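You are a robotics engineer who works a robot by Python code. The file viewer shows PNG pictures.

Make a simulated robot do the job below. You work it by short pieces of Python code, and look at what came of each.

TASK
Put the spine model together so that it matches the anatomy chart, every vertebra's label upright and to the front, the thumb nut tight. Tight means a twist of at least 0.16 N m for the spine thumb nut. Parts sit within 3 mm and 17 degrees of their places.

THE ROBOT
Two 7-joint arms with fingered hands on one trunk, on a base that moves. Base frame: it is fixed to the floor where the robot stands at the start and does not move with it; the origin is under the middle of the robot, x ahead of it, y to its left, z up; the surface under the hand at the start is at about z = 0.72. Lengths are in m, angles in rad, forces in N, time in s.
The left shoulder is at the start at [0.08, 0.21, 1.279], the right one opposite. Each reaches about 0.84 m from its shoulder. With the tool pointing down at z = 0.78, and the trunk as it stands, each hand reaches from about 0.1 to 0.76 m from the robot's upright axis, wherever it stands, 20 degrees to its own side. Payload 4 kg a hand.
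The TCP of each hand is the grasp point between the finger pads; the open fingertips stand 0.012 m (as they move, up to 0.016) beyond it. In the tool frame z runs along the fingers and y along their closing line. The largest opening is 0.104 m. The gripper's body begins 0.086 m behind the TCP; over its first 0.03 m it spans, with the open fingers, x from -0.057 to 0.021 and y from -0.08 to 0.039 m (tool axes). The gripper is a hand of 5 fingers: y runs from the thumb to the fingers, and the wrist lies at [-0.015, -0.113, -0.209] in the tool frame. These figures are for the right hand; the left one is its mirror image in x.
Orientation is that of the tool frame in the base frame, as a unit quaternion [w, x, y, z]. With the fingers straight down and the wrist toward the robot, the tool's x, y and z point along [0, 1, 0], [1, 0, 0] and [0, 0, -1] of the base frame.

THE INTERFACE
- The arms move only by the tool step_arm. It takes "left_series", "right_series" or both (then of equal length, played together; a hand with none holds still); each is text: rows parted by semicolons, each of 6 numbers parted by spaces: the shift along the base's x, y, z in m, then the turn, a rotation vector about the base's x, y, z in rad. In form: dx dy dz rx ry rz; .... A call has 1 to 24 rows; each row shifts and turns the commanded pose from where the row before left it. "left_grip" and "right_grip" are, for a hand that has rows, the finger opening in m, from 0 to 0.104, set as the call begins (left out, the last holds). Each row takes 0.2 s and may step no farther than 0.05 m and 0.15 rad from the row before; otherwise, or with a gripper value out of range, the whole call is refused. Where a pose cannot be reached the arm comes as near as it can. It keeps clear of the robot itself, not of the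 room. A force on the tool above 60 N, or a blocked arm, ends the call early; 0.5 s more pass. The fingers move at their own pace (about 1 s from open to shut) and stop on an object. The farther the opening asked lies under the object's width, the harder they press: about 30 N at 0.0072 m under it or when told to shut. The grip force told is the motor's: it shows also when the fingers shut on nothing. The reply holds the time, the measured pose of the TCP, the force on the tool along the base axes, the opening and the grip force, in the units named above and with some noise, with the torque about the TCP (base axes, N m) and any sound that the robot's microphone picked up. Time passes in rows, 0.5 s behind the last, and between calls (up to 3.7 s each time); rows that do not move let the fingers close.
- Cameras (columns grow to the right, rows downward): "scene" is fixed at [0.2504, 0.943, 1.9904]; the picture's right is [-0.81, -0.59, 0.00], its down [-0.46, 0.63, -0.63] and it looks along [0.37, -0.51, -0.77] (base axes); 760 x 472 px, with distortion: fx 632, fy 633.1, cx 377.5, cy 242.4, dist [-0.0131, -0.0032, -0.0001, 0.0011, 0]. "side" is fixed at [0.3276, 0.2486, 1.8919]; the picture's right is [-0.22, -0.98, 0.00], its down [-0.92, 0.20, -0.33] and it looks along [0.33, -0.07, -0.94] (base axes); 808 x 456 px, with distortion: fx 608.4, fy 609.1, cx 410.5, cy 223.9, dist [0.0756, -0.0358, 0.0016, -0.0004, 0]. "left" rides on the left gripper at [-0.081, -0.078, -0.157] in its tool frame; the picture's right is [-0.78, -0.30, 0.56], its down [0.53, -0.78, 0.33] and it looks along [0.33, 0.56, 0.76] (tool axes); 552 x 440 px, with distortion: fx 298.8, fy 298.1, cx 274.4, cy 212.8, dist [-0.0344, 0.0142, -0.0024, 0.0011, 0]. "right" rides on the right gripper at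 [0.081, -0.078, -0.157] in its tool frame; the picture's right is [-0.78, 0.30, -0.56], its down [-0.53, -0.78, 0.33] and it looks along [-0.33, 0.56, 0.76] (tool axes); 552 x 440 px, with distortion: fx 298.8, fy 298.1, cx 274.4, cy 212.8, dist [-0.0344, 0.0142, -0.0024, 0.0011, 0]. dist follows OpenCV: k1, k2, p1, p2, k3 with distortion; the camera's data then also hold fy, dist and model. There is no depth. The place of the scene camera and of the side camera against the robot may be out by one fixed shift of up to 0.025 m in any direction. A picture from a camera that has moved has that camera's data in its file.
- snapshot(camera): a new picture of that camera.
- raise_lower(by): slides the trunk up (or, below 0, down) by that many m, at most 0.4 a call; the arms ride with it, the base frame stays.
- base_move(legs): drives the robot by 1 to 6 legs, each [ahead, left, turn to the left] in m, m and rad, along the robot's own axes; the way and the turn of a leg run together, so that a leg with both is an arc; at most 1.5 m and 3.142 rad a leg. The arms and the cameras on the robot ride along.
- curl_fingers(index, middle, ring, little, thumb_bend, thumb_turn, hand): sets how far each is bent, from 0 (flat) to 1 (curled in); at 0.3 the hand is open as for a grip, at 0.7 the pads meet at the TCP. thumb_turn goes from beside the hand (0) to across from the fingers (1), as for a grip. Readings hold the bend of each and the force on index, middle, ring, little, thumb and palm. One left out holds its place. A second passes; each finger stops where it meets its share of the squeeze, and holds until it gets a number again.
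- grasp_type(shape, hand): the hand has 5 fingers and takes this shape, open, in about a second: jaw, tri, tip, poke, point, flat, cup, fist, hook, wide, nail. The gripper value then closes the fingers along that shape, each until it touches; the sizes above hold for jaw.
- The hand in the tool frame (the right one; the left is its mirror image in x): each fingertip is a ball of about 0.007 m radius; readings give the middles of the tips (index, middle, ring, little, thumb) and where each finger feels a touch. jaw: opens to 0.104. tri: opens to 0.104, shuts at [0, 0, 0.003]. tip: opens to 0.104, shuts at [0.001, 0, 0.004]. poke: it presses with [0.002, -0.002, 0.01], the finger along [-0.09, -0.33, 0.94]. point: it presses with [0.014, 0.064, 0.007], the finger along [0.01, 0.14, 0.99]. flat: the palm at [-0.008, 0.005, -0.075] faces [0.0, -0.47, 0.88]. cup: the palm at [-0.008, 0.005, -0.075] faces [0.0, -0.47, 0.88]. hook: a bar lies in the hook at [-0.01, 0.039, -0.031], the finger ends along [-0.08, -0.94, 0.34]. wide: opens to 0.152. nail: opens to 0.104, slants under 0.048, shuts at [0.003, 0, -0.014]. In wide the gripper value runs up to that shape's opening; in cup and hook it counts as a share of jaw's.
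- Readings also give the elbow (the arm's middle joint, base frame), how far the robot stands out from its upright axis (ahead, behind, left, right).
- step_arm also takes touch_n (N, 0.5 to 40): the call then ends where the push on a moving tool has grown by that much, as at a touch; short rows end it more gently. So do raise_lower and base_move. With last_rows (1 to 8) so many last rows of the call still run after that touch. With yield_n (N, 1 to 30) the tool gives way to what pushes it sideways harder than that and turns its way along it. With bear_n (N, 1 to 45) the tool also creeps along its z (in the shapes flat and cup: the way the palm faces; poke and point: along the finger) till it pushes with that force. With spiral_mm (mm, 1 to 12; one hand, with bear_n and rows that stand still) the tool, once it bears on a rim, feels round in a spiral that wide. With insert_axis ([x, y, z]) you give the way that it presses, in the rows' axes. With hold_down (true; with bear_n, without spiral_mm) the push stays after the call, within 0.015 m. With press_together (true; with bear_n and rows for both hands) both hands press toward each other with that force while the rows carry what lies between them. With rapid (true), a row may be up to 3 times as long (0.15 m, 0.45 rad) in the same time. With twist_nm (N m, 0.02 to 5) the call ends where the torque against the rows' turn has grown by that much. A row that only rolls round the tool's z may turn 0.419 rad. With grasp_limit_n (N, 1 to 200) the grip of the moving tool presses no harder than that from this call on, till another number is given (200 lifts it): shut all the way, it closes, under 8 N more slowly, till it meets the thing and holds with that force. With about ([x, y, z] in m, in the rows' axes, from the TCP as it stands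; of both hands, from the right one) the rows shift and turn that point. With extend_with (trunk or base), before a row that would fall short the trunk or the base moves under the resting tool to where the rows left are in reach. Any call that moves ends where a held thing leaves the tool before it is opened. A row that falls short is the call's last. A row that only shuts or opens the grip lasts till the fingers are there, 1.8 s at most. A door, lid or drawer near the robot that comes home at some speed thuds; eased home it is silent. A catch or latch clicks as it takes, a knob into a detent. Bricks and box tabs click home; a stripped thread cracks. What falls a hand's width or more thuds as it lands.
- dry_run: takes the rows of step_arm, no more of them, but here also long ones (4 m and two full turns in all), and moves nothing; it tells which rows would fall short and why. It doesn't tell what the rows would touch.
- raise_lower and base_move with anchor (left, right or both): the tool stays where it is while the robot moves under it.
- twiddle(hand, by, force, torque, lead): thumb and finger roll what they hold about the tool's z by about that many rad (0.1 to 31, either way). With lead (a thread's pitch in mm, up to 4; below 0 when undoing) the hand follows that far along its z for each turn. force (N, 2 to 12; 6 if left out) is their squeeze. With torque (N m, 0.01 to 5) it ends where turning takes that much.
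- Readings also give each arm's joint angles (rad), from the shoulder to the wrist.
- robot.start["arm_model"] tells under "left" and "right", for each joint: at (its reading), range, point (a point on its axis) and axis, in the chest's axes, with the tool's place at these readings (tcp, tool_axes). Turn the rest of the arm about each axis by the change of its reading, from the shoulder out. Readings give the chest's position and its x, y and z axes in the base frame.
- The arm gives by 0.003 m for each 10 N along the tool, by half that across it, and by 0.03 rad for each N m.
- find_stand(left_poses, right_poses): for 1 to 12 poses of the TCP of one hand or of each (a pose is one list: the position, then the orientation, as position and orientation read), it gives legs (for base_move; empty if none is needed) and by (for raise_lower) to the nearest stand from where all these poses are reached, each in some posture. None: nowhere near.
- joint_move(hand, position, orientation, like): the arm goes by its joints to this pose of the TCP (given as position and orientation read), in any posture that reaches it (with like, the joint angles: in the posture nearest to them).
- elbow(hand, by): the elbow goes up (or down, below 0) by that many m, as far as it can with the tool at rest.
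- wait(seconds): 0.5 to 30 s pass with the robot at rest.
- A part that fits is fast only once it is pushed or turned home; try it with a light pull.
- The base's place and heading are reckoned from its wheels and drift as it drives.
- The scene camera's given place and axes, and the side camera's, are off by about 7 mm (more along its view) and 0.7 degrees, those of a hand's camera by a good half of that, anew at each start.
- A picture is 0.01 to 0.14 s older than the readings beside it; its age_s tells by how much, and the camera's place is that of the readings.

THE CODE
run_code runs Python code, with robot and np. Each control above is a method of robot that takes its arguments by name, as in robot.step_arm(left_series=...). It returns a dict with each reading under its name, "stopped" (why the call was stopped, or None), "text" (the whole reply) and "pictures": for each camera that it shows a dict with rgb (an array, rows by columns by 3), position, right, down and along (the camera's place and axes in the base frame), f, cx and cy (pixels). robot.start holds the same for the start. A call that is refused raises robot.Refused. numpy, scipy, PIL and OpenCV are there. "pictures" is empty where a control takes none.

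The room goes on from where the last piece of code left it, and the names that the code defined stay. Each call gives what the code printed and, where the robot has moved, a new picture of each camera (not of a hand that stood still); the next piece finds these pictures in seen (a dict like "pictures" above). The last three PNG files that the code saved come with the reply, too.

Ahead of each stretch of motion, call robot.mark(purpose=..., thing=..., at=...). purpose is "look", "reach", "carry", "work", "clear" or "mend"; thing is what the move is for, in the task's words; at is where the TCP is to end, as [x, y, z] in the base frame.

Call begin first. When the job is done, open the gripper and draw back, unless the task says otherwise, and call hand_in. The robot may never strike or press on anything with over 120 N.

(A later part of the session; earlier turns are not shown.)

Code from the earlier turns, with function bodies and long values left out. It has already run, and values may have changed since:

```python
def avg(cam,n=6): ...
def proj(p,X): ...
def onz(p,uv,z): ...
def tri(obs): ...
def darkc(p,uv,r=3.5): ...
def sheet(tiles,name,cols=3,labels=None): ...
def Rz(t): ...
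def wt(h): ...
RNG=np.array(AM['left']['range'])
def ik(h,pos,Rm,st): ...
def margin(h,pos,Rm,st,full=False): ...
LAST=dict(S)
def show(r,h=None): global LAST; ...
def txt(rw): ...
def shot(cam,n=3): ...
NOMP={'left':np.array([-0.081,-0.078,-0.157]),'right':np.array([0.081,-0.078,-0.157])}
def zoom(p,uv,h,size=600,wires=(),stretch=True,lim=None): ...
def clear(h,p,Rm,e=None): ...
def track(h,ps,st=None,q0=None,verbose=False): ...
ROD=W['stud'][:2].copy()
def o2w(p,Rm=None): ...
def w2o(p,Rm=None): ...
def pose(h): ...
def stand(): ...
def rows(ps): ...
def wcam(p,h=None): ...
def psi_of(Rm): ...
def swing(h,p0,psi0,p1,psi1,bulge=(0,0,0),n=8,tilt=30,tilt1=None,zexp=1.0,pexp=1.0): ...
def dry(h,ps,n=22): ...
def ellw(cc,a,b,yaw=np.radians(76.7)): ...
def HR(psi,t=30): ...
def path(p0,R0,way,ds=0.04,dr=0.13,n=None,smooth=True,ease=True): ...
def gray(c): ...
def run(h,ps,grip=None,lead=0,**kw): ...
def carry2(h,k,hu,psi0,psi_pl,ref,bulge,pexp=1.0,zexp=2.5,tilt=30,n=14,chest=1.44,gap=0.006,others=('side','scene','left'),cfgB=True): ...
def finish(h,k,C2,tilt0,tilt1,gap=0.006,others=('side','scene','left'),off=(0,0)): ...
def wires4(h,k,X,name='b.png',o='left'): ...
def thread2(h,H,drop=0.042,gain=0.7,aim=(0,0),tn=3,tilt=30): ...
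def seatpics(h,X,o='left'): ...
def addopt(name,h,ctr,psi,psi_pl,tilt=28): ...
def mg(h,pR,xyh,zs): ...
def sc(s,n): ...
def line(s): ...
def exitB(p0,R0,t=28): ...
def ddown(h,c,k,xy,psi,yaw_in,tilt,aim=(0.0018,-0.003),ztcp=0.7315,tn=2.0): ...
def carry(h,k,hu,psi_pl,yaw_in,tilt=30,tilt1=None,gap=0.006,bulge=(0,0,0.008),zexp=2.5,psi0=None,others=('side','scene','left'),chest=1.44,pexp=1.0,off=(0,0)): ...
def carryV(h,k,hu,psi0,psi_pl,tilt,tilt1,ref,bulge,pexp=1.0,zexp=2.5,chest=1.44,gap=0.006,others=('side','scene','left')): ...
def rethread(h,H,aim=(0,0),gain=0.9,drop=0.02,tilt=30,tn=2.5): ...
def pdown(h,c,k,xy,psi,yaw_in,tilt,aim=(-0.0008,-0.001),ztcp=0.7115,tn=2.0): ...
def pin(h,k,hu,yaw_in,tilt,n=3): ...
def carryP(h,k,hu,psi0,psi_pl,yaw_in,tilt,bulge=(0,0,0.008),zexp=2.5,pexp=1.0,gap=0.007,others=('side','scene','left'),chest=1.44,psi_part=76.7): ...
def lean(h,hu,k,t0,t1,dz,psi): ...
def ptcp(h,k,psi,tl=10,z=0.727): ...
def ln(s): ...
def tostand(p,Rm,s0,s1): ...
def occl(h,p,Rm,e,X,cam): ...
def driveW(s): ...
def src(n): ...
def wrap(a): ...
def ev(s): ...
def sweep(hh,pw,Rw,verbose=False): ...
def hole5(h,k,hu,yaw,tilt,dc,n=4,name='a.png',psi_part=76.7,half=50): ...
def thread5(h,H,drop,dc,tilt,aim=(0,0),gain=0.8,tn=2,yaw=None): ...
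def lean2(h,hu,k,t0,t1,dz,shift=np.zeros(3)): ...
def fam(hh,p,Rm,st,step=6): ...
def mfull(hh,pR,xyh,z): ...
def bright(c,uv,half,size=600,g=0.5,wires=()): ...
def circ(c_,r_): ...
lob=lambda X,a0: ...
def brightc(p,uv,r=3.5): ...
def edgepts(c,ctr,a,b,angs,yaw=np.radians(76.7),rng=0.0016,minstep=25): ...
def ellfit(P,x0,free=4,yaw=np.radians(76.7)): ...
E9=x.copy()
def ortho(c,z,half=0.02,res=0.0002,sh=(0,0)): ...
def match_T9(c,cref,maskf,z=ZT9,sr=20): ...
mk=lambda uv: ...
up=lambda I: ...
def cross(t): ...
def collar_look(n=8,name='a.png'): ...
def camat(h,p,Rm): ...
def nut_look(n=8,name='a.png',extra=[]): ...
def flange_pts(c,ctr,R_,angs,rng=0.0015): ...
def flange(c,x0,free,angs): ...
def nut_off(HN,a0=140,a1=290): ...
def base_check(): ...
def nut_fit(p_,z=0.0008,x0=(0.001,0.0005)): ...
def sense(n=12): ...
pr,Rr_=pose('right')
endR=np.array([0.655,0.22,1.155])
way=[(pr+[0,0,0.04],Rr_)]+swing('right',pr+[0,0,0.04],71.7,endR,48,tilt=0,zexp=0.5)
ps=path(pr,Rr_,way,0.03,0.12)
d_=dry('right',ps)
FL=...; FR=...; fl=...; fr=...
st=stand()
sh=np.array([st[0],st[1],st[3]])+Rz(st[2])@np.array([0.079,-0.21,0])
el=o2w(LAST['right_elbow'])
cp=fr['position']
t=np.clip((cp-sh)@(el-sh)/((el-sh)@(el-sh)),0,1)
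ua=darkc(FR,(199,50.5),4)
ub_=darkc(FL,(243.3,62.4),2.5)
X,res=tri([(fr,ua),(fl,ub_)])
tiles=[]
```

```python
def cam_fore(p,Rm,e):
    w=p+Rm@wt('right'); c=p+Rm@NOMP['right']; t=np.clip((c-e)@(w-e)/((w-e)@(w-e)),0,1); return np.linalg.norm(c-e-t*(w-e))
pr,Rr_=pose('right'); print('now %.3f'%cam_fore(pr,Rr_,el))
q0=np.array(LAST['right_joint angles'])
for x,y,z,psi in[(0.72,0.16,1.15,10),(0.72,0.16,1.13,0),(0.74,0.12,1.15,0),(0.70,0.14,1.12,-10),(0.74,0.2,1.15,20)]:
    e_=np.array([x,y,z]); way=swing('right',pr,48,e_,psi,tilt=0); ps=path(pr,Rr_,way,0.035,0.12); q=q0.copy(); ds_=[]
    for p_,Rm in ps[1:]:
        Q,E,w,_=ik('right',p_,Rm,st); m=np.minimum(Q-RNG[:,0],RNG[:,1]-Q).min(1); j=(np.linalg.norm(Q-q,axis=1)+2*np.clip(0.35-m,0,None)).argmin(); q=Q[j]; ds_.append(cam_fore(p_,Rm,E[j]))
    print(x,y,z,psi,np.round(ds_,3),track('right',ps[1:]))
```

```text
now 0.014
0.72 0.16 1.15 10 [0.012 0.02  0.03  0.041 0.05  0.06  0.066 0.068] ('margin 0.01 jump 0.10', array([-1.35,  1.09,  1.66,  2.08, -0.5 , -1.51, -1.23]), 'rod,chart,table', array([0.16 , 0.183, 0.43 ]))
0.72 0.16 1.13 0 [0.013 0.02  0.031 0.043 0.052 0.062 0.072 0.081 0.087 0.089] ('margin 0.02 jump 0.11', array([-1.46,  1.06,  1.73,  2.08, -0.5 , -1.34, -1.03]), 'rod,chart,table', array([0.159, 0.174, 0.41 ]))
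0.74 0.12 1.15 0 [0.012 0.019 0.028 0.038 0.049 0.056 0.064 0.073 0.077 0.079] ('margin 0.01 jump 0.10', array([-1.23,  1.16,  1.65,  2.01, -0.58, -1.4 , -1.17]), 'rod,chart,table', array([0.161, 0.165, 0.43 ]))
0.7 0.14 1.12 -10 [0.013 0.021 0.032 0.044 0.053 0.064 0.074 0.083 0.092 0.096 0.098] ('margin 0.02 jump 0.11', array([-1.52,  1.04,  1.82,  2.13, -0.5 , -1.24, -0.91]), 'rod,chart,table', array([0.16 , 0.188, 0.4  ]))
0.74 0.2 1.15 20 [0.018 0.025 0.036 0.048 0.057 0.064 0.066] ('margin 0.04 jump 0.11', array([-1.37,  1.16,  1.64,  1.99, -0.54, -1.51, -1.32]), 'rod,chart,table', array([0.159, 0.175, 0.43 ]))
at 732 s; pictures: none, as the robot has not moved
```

```python
e_=np.array([0.74,0.13,1.12]); ps=path(pr,Rr_,swing('right',pr,psi_of(Rr_),e_,-12,tilt=0),0.035,0.12); d_=dry('right',ps); print(track('right',ps[1:]),d_)
if 'every row is in reach' in d_:
    robot.mark(purpose='mend',thing='right hand, clear of the spine model',at=[float(v) for v in w2o(e_)])
    r=run('right',ps); print('camera to forearm axis %.3f'%cam_fore(*pose('right'),o2w(LAST['right_elbow'])))
s1=avg('scene',6); FL2=shot('left',8); fl2=wcam(FL2)
sheet([zoom(s1,(360,350),60,700),zoom(fl2,proj(fl2,[*ROD,0.99])[0],95,700)],'a.png',2)
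sheet([robot.start['pictures']['scene']['rgb'],s1['rgb']],'b.png',2)
```

```text
('margin 0.02 jump 0.12', array([-1.4 ,  1.05,  1.72,  1.99, -0.57, -1.2 , -0.84]), 'rod,chart,table', array([0.16 , 0.153, 0.4  ])) every row is in reach
t 734.9 stopped: None | base [0.3572, 0.3847, -0.353] chest z 1.4377
  right [0.7439, 0.1357, 1.1212] [-0.001, 0.774, 0.633, -0.001] F [-1.1, 0.1, -0.7] T [0.0, -0.03, 0.03] w 0.0608 g 0.1 ff [0.0, 0.1, 0.1, 0.0, 0.0, 0.0] q [-1.407, 1.075, 1.73, 2.012, -0.585, -1.201, -0.855]
camera to forearm axis 0.103
at 735 s; pictures: scene, right, side, a.png, b.png
```

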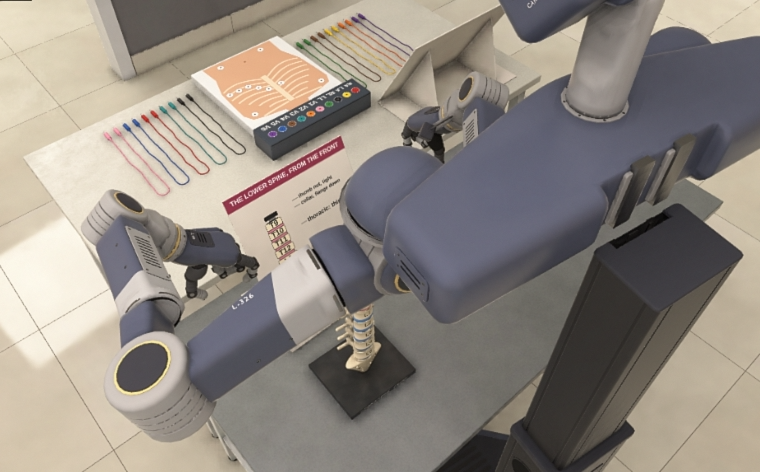

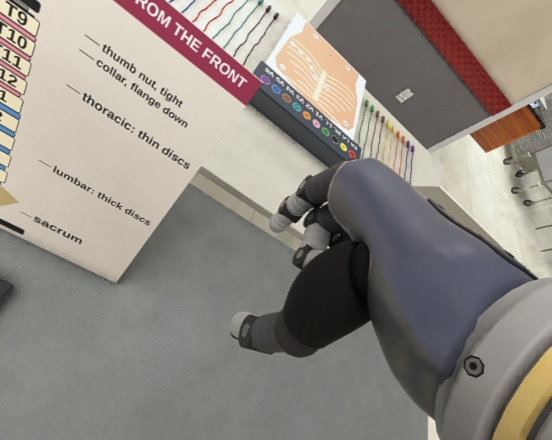

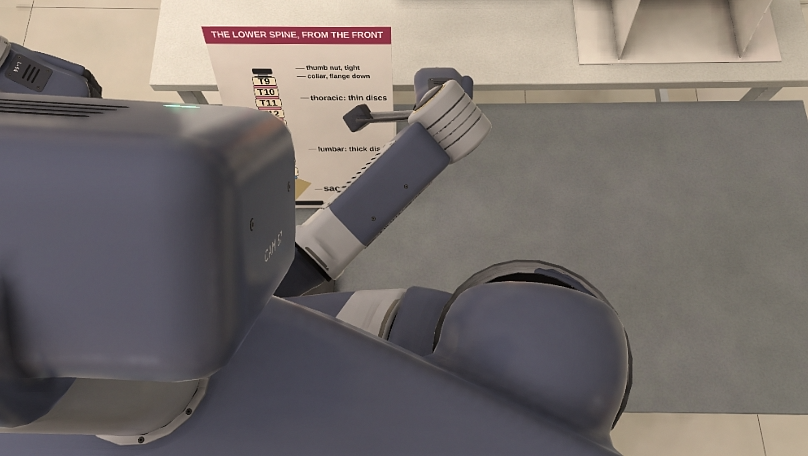

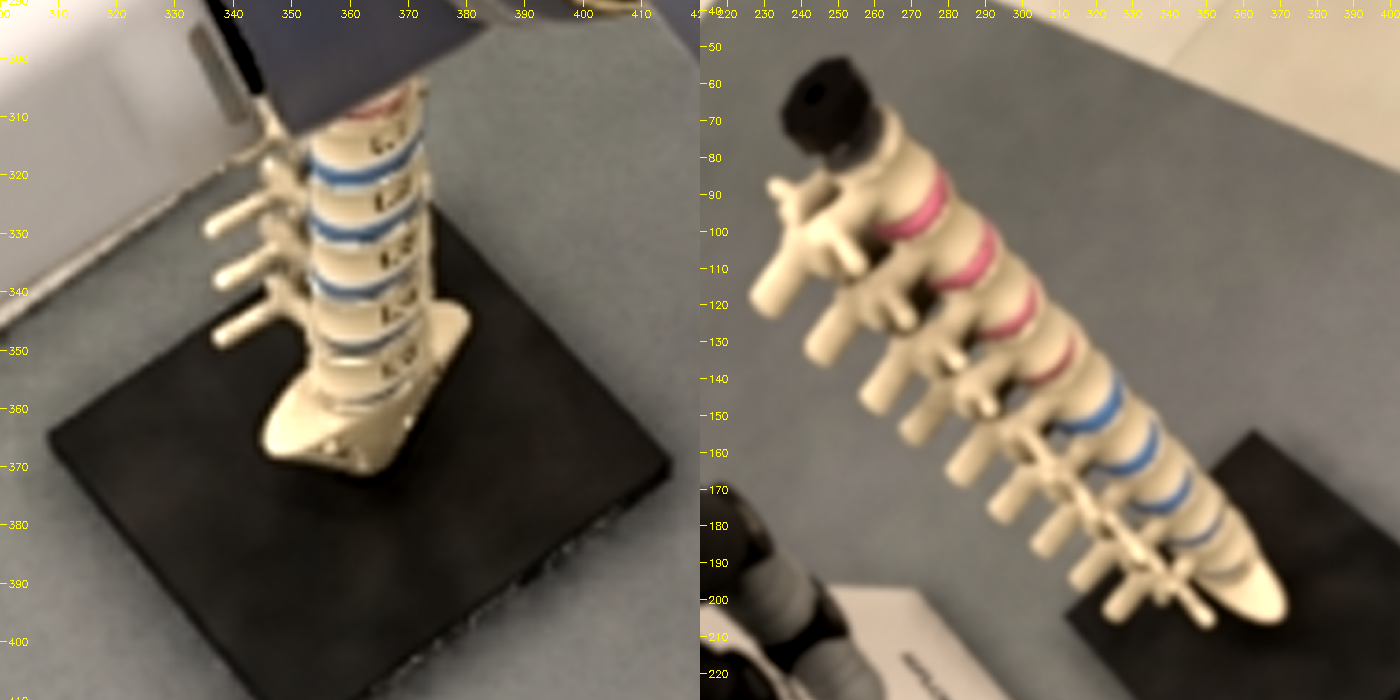

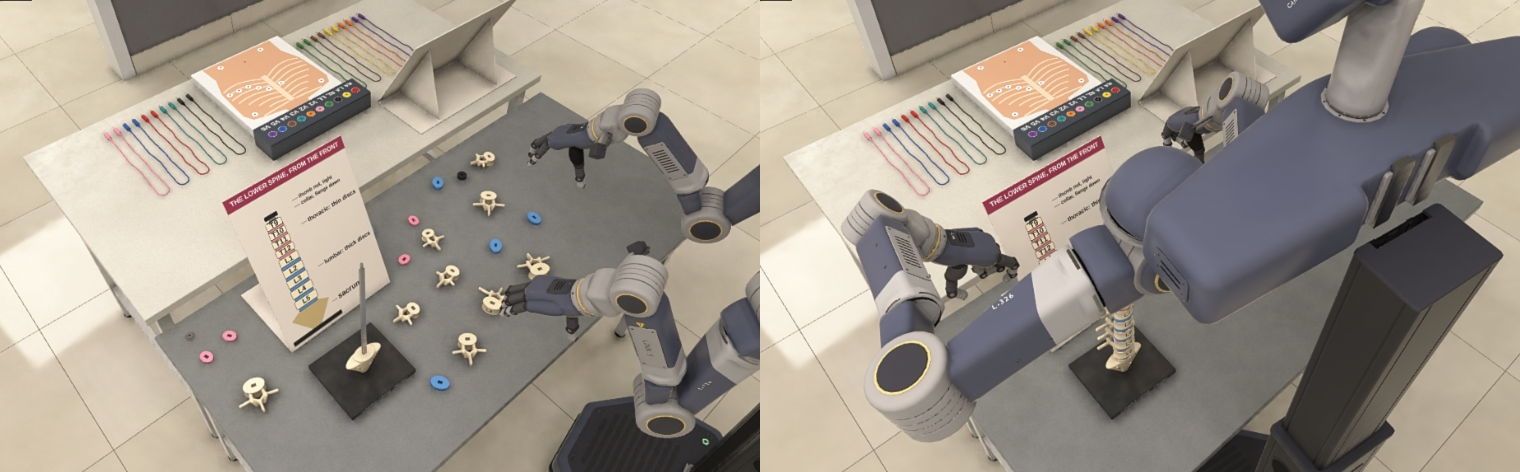

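Request:
hand_in()

```text
Handed in.
```

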